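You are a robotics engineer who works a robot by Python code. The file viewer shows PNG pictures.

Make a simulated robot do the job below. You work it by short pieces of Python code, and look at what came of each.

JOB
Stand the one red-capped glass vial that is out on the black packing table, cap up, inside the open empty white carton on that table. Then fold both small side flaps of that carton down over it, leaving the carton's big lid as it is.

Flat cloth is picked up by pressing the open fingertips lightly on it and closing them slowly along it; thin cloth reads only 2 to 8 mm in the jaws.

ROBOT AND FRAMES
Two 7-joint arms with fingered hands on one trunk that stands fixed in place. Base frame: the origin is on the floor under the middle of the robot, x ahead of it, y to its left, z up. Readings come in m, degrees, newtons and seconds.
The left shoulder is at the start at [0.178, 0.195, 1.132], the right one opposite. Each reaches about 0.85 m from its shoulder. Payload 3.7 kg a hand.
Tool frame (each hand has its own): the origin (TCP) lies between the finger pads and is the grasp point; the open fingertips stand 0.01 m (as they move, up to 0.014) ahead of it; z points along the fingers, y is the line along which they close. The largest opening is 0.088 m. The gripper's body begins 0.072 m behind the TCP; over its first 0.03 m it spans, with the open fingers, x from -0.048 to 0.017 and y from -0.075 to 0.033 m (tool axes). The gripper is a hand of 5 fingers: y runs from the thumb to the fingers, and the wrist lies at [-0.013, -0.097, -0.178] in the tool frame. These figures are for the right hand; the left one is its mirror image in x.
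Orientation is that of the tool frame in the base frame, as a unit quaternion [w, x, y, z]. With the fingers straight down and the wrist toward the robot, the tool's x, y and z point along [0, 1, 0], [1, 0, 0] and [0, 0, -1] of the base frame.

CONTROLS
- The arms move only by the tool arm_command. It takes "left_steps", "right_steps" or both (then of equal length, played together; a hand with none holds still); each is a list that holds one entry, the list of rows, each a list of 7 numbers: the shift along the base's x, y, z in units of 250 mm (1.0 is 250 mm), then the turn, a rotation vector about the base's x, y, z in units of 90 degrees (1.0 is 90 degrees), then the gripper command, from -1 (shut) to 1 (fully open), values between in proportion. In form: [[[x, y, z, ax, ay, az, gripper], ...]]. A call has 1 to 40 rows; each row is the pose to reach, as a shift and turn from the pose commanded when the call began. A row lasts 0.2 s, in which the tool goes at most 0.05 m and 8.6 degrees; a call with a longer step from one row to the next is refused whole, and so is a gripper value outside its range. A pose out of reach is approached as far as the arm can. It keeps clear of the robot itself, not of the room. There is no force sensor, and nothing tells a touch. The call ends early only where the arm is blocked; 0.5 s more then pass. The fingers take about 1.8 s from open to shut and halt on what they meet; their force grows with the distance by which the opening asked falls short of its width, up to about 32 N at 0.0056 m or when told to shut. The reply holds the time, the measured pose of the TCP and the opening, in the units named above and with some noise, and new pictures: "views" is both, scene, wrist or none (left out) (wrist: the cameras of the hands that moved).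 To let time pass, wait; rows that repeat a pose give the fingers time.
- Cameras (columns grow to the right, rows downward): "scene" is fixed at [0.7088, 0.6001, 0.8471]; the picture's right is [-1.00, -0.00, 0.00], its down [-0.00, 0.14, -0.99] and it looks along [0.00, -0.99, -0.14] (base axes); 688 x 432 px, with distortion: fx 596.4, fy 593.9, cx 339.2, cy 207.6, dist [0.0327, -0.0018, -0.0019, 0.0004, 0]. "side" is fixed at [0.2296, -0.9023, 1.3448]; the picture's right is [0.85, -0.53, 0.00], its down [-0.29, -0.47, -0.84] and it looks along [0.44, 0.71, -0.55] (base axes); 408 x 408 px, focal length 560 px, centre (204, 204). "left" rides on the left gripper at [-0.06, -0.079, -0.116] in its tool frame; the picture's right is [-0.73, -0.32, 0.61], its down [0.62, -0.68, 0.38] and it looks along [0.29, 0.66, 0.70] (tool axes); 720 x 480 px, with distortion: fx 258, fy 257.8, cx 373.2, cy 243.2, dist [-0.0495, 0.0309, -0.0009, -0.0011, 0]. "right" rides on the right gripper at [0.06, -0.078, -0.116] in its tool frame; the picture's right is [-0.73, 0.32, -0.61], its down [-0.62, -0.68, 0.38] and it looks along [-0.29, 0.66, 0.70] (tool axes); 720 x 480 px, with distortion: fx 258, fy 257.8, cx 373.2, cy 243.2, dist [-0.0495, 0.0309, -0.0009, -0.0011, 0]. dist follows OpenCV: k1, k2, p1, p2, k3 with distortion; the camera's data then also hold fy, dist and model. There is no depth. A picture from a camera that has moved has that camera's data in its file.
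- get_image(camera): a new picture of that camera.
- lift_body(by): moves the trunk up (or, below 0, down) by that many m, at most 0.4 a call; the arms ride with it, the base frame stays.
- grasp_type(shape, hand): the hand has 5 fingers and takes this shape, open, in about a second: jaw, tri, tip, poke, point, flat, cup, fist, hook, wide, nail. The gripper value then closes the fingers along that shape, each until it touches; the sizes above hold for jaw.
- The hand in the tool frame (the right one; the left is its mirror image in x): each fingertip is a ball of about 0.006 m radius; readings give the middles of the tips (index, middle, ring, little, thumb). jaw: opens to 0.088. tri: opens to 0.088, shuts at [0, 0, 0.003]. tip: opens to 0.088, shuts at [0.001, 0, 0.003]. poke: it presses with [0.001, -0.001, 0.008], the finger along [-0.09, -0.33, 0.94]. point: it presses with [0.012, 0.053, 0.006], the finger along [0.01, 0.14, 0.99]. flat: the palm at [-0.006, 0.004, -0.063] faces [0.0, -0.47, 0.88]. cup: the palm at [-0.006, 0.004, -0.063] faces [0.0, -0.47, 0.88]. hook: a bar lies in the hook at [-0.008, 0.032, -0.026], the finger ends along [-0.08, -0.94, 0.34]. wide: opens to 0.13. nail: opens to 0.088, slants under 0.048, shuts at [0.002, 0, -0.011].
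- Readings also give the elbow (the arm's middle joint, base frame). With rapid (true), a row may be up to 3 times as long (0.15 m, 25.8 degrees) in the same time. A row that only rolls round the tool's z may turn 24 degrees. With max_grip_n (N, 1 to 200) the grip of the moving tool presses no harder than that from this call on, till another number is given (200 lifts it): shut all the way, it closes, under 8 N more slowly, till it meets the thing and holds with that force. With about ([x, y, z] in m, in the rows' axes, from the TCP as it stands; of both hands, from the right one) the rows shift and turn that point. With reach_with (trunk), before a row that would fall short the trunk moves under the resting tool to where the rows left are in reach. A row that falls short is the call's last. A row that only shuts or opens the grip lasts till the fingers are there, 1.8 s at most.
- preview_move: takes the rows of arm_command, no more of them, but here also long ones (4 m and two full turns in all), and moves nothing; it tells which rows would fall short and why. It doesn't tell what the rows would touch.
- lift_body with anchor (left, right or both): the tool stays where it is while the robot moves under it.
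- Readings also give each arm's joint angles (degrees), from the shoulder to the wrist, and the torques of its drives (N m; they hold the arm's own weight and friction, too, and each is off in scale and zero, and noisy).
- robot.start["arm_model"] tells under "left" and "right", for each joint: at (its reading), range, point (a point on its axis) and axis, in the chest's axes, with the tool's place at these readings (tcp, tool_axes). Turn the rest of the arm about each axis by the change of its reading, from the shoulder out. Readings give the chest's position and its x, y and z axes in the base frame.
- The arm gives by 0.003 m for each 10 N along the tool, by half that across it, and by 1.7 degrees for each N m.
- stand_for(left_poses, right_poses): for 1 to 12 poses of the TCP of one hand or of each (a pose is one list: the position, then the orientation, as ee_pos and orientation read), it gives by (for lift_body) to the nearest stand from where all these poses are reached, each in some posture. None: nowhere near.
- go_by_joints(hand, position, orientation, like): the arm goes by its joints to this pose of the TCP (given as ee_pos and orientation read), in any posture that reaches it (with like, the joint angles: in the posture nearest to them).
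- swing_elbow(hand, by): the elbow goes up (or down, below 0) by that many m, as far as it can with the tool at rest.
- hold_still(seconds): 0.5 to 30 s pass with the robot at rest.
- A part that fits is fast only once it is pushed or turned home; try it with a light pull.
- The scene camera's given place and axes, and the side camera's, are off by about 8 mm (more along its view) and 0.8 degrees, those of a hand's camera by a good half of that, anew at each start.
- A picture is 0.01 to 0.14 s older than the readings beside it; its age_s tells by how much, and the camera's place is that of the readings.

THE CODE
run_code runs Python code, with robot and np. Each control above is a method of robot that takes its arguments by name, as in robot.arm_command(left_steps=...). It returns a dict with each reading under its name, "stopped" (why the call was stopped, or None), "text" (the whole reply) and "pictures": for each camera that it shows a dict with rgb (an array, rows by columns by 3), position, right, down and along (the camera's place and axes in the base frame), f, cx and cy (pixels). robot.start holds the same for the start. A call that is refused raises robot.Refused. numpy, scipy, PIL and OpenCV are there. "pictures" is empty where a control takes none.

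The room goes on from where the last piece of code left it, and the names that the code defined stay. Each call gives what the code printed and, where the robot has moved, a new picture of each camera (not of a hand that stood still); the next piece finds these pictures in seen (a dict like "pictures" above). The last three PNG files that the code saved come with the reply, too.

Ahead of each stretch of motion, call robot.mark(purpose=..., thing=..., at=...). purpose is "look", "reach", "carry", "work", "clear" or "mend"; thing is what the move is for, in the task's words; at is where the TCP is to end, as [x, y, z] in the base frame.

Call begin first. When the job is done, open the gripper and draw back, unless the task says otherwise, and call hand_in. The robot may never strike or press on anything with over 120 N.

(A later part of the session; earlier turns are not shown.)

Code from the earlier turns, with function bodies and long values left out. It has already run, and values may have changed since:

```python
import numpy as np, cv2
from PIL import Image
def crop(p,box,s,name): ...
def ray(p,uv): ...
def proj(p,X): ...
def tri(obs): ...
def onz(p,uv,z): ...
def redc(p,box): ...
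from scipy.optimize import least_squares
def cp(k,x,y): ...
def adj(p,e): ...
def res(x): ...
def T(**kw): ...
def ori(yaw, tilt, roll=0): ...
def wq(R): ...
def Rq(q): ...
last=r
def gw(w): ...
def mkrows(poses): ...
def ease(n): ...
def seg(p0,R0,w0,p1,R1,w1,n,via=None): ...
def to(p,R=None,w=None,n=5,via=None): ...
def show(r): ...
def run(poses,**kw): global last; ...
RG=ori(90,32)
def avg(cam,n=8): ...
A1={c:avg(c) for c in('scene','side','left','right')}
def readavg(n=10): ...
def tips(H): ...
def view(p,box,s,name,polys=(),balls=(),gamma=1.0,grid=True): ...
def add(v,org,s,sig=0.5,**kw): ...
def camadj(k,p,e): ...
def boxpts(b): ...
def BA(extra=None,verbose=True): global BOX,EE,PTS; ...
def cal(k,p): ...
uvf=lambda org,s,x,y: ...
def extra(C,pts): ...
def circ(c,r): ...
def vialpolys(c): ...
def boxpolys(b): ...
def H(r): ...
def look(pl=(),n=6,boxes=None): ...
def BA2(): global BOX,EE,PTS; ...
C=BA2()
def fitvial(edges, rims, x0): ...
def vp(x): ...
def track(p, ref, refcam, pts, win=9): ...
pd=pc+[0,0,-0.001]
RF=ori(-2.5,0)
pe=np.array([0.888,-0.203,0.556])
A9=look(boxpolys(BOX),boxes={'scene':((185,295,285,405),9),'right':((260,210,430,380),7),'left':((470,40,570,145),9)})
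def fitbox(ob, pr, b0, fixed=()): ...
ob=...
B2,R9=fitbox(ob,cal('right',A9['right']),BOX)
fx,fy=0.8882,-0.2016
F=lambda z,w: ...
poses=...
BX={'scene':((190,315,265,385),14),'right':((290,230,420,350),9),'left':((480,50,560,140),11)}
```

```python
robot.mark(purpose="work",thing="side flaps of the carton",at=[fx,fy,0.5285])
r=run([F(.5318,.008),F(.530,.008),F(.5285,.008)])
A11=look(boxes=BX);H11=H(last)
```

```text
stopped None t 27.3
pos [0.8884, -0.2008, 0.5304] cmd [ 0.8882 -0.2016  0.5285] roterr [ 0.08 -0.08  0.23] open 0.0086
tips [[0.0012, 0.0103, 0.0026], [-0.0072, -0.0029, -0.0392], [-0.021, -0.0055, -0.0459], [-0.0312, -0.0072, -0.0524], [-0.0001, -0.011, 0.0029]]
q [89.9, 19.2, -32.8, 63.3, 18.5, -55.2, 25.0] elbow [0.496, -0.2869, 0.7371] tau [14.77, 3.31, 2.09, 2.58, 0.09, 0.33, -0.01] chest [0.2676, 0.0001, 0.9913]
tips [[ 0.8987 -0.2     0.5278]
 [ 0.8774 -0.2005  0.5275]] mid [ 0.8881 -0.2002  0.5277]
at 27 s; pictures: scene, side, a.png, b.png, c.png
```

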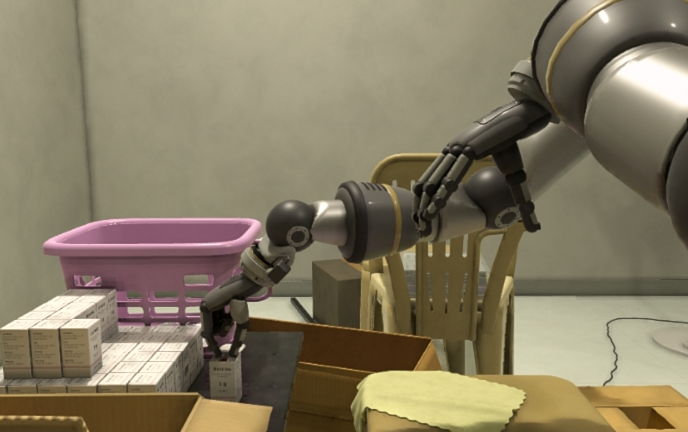

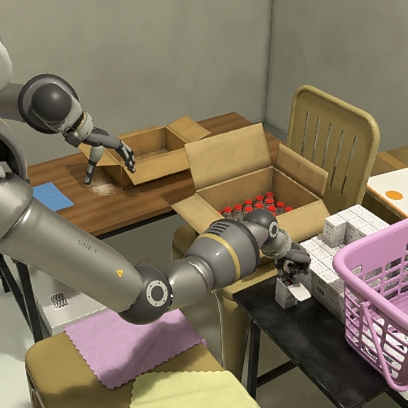

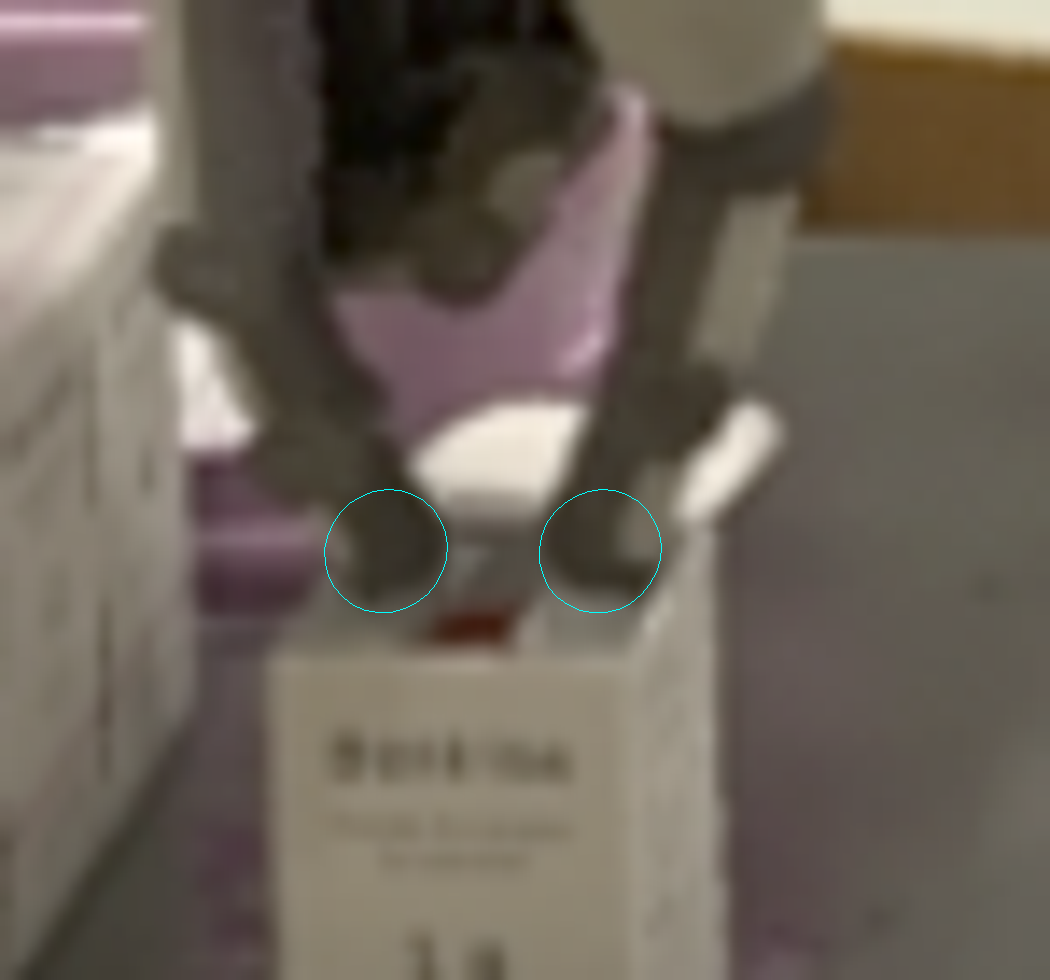

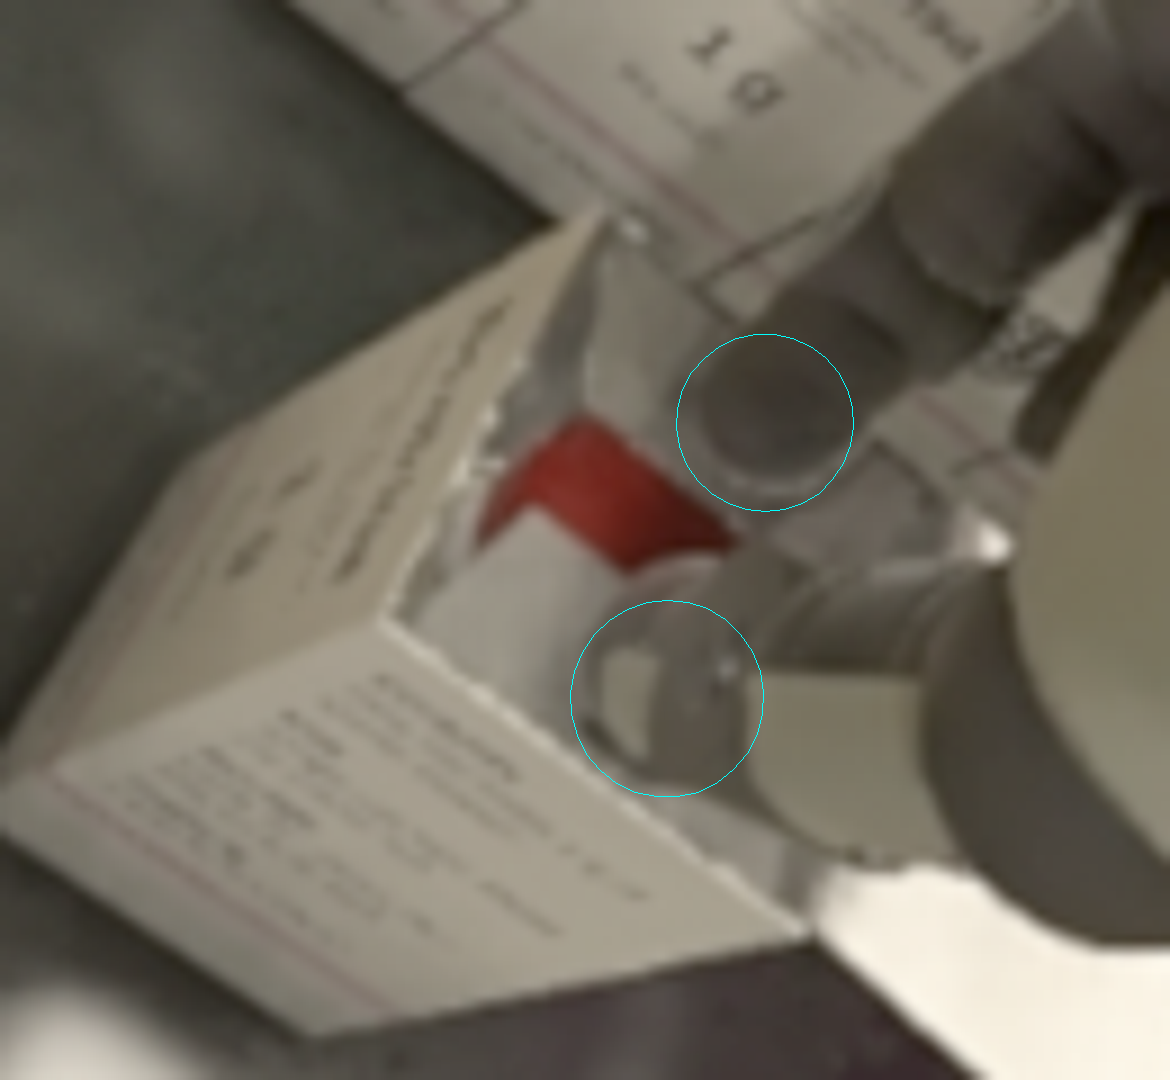

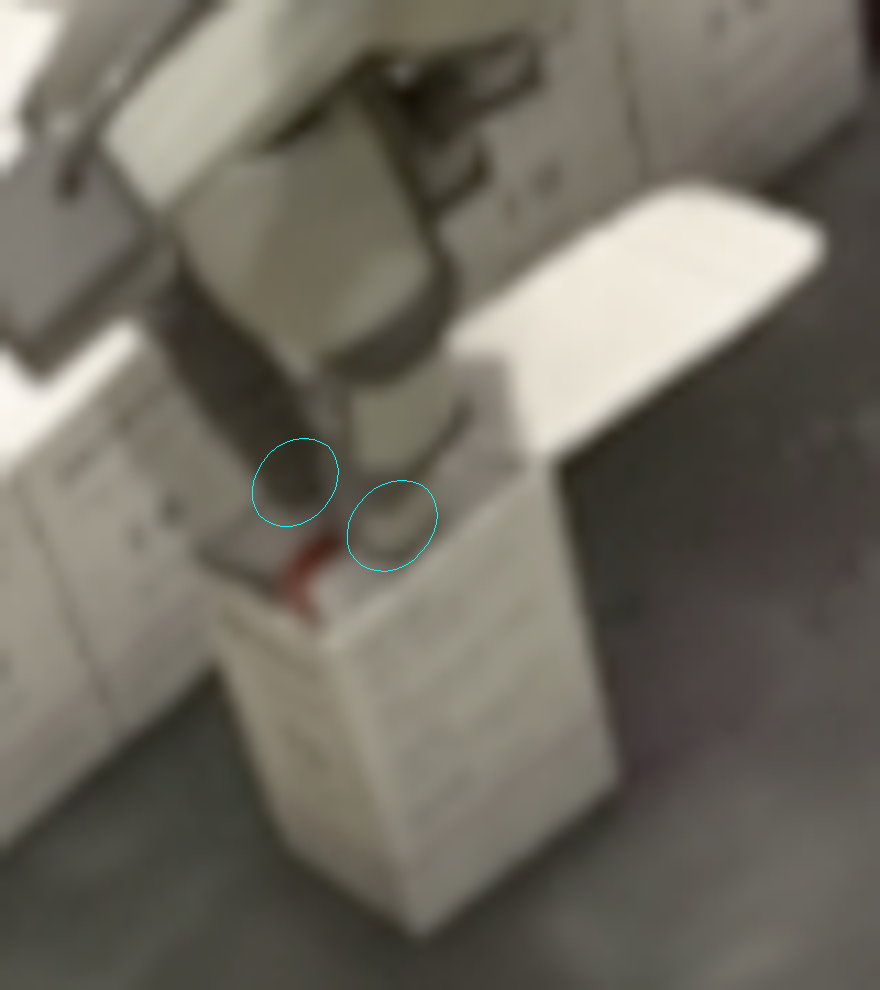

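```python
robot.mark(purpose="clear",thing="side flaps of the carton",at=[fx,fy,0.560])
r=run([F(.531,.008),F(.536,.008),F(.544,.010),F(.553,.016),F(.560,.024)])
A12=look(boxes={'scene':((190,315,265,385),14),'right':((270,240,400,360),9),'left':((480,50,560,140),11)});H12=H(last)
```

```text
stopped None t 28.6
pos [0.8878, -0.2016, 0.5603] cmd [ 0.8882 -0.2016  0.56  ] roterr [0.   0.   0.23] open 0.0228
tips [[0.0002, 0.0163, 0.0031], [-0.0072, -0.0029, -0.0392], [-0.021, -0.0055, -0.0459], [-0.0312, -0.0072, -0.0524], [0.0, -0.0185, 0.0024]]
q [90.3, 20.6, -32.0, 68.6, 19.2, -60.3, 25.2] elbow [0.4951, -0.2961, 0.7419] tau [17.8, 4.12, 2.89, 3.39, 0.0, 0.55, -0.03] chest [0.2681, -0.0, 0.991]
tips [[ 0.9041 -0.202   0.5572]
 [ 0.8693 -0.2009  0.5579]] mid [ 0.8867 -0.2015  0.5576]
at 29 s; pictures: scene, right, side, a.png, b.png, c.png
```

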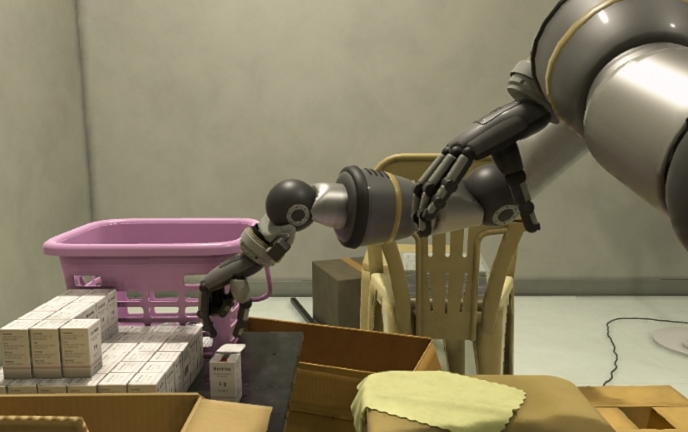

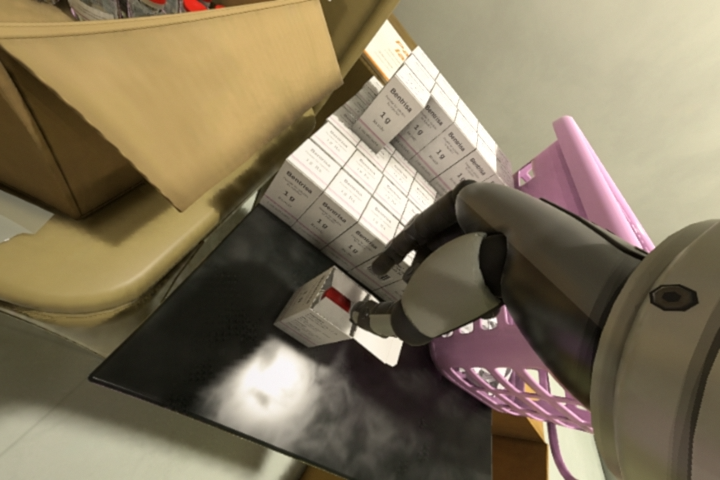

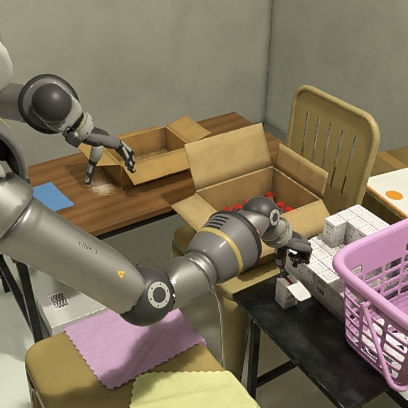

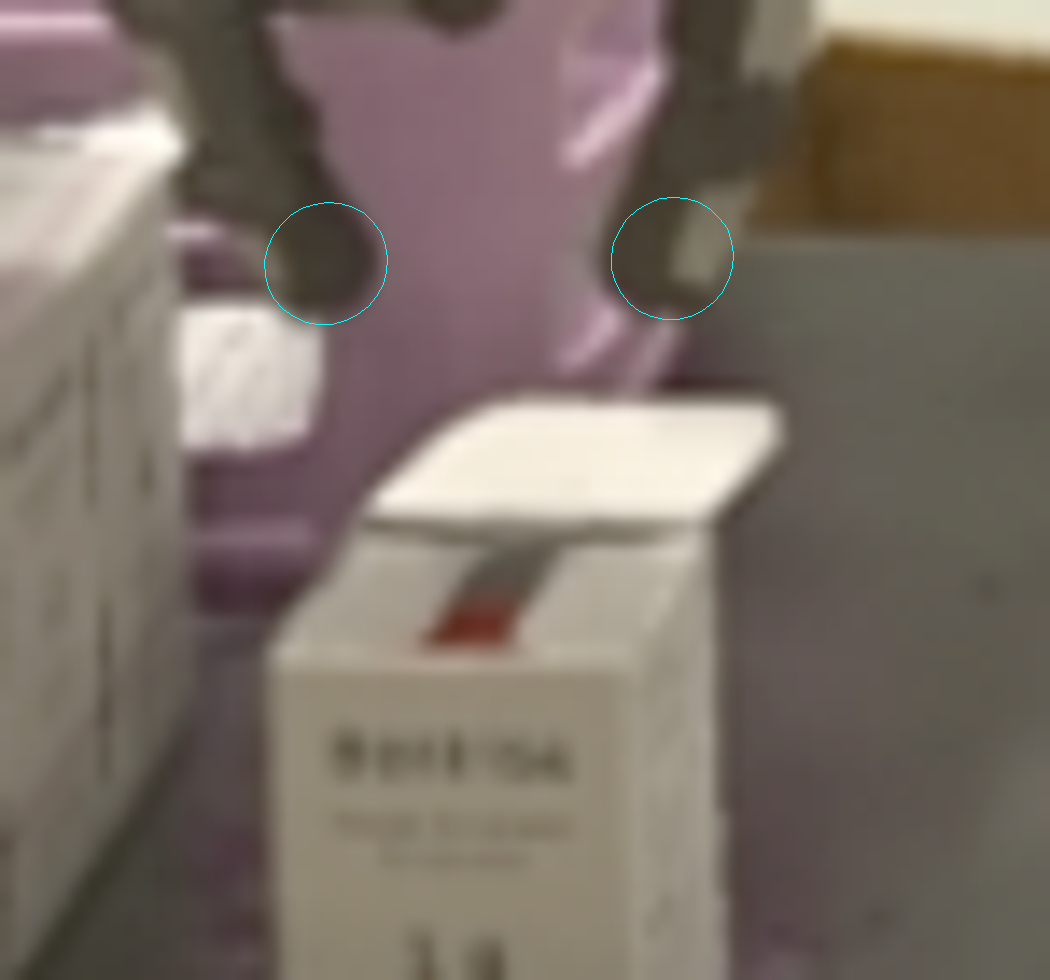

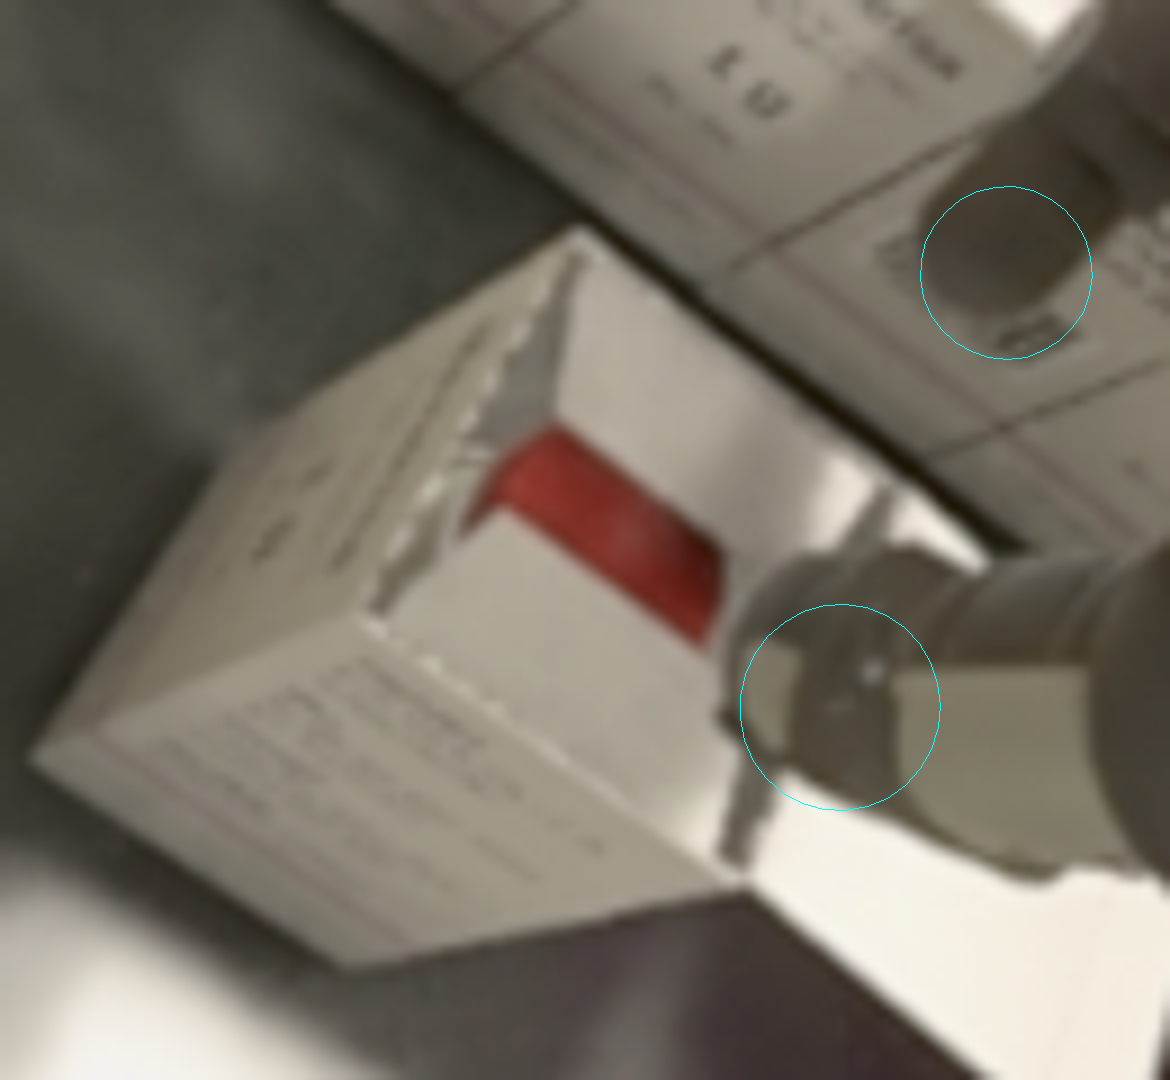

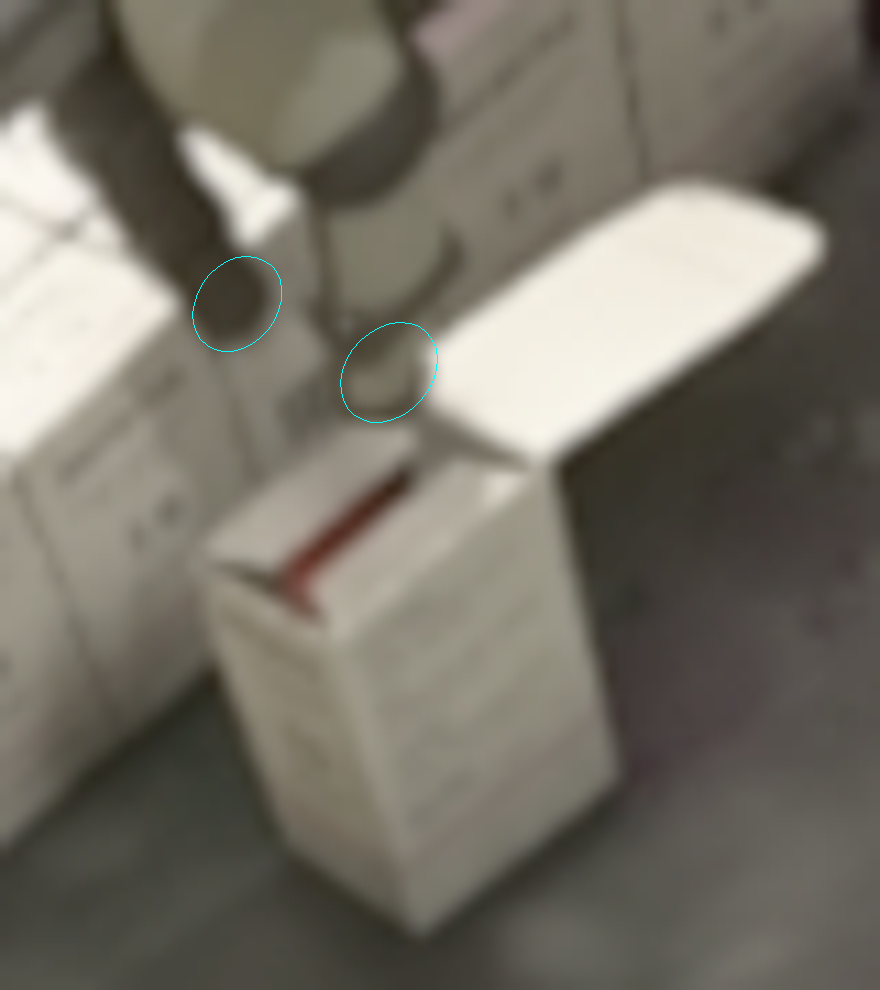

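```python
pz=[0.74,-0.215,0.64]
robot.mark(purpose="clear",thing="carton",at=pz)
r=run(to(pz,w=0.088,n=9,via=[0.865,-0.203,0.625]))
A13={c:avg(c,6) for c in('scene','side','left','right')}
def pair(c,box,s,nm):
    a=view(A1[c],box,s,None,gamma=.8);b=view(A13[c],box,s,None,gamma=.8)
    im=Image.new('RGB',(a.width*2,a.height));im.paste(a,(0,0));im.paste(b,(a.width,0));im.save(nm)
pair('scene',(170,310,290,410),6,'a.png');pair('left',(450,20,590,150),5,'b.png')
u=proj(cal('right',A13['right']),[[.888,-.205,.51]])[0].astype(int)
view(A13['right'],(u[0]-55,u[1]-55,u[0]+55,u[1]+55),9,'c.png',gamma=.8)
```

```text
stopped None t 30.9
pos [0.7407, -0.215, 0.6407] cmd [ 0.74  -0.215  0.64 ] roterr [0.   0.   0.23] open 0.0721
tips [[0.0001, 0.0417, 0.0036], [-0.0072, -0.0029, -0.0392], [-0.021, -0.0055, -0.0459], [-0.0312, -0.0072, -0.0524], [-0.0012, -0.0422, 0.0035]]
q [71.5, 36.7, -25.0, 115.0, 21.7, -82.3, 36.4] elbow [0.3955, -0.3864, 0.7265] tau [11.7, 8.49, 3.69, 2.81, -0.06, 0.45, -0.06] chest [0.2681, -0.0, 0.9913]
at 31 s; pictures: scene, right, side, a.png, b.png, c.png
```

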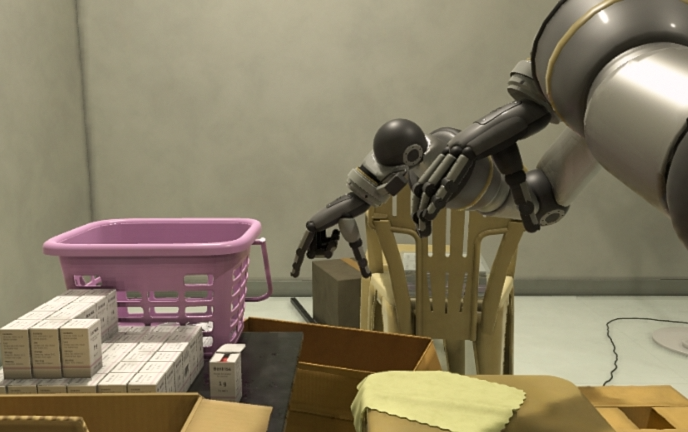

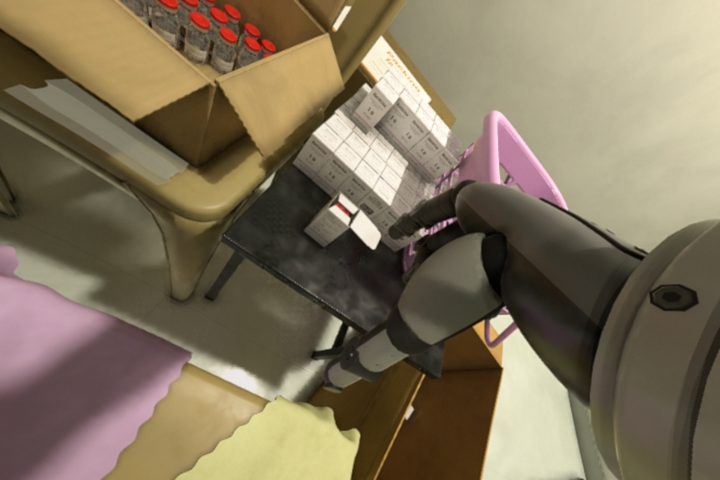

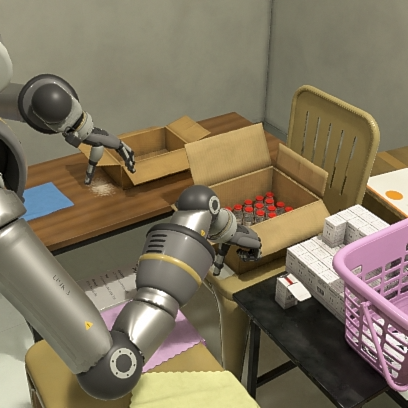

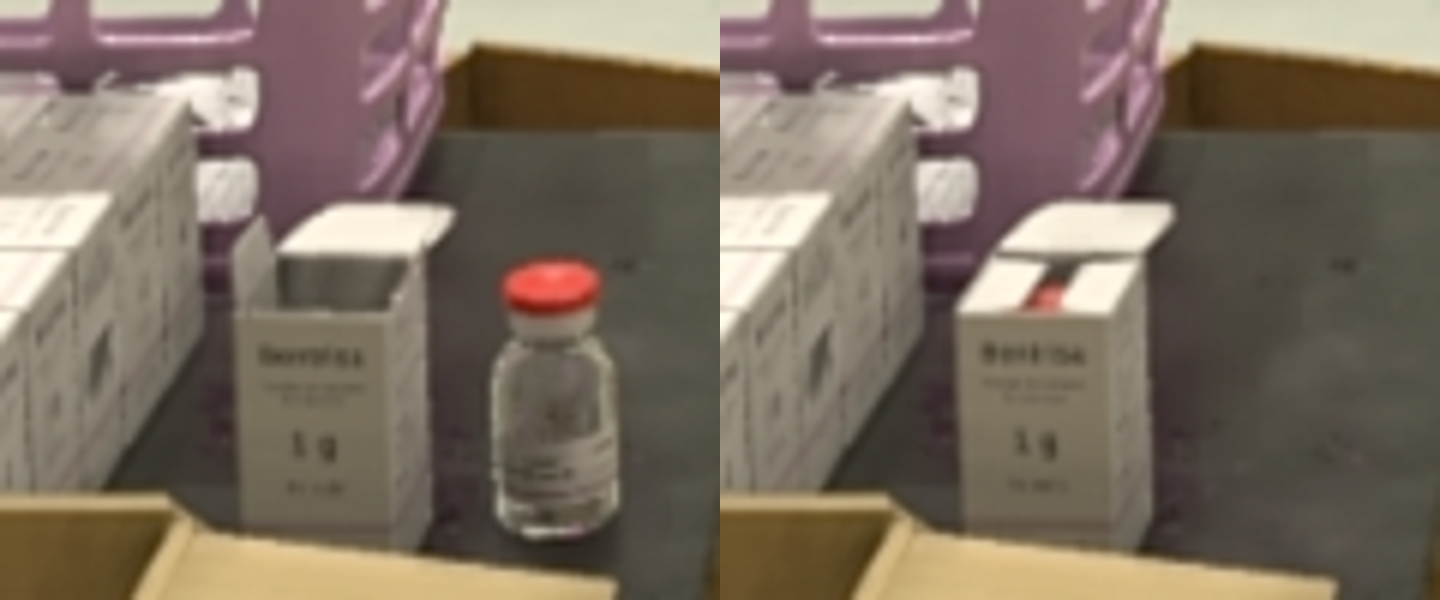

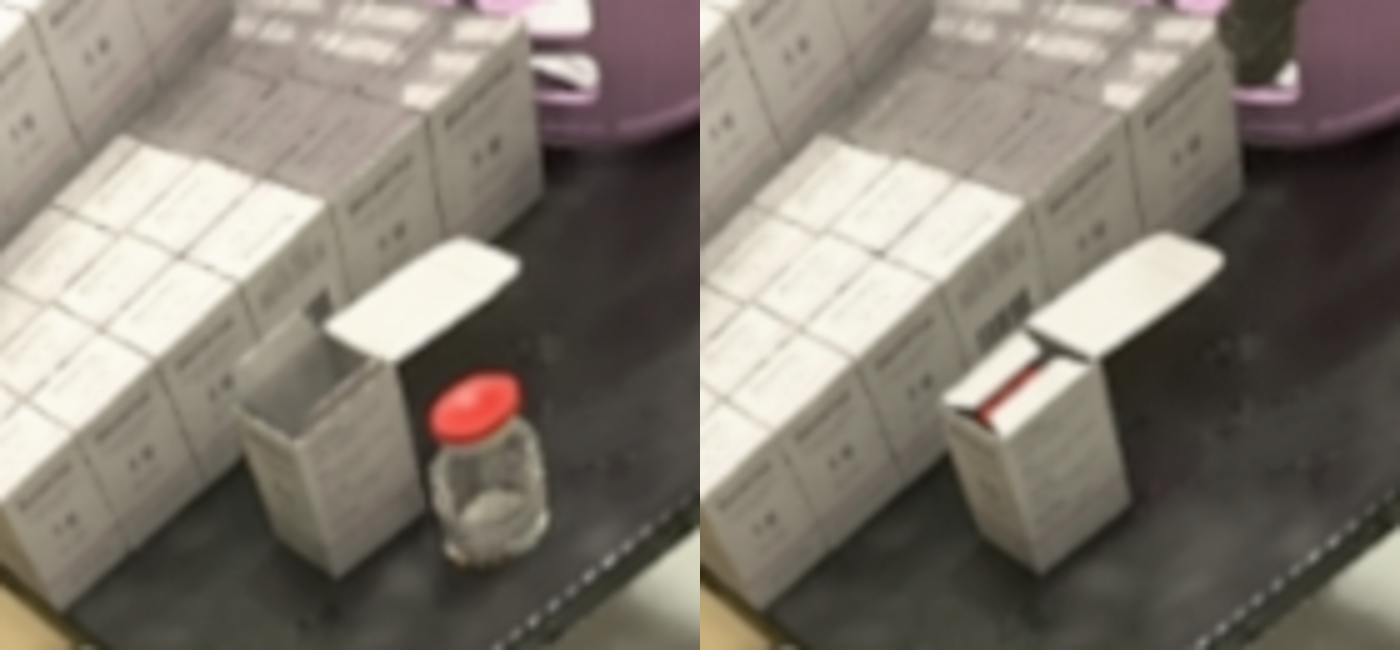

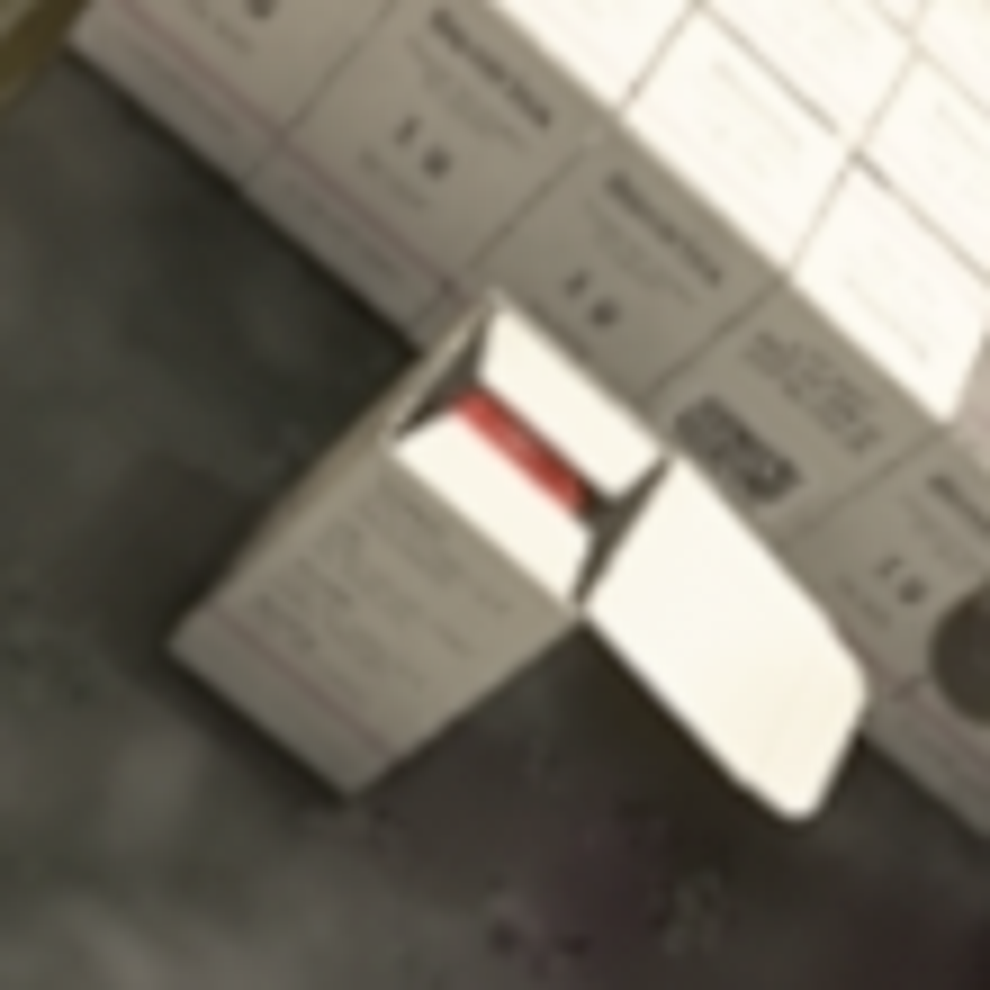

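Request:
hand_in()

```text
Handed in.
```

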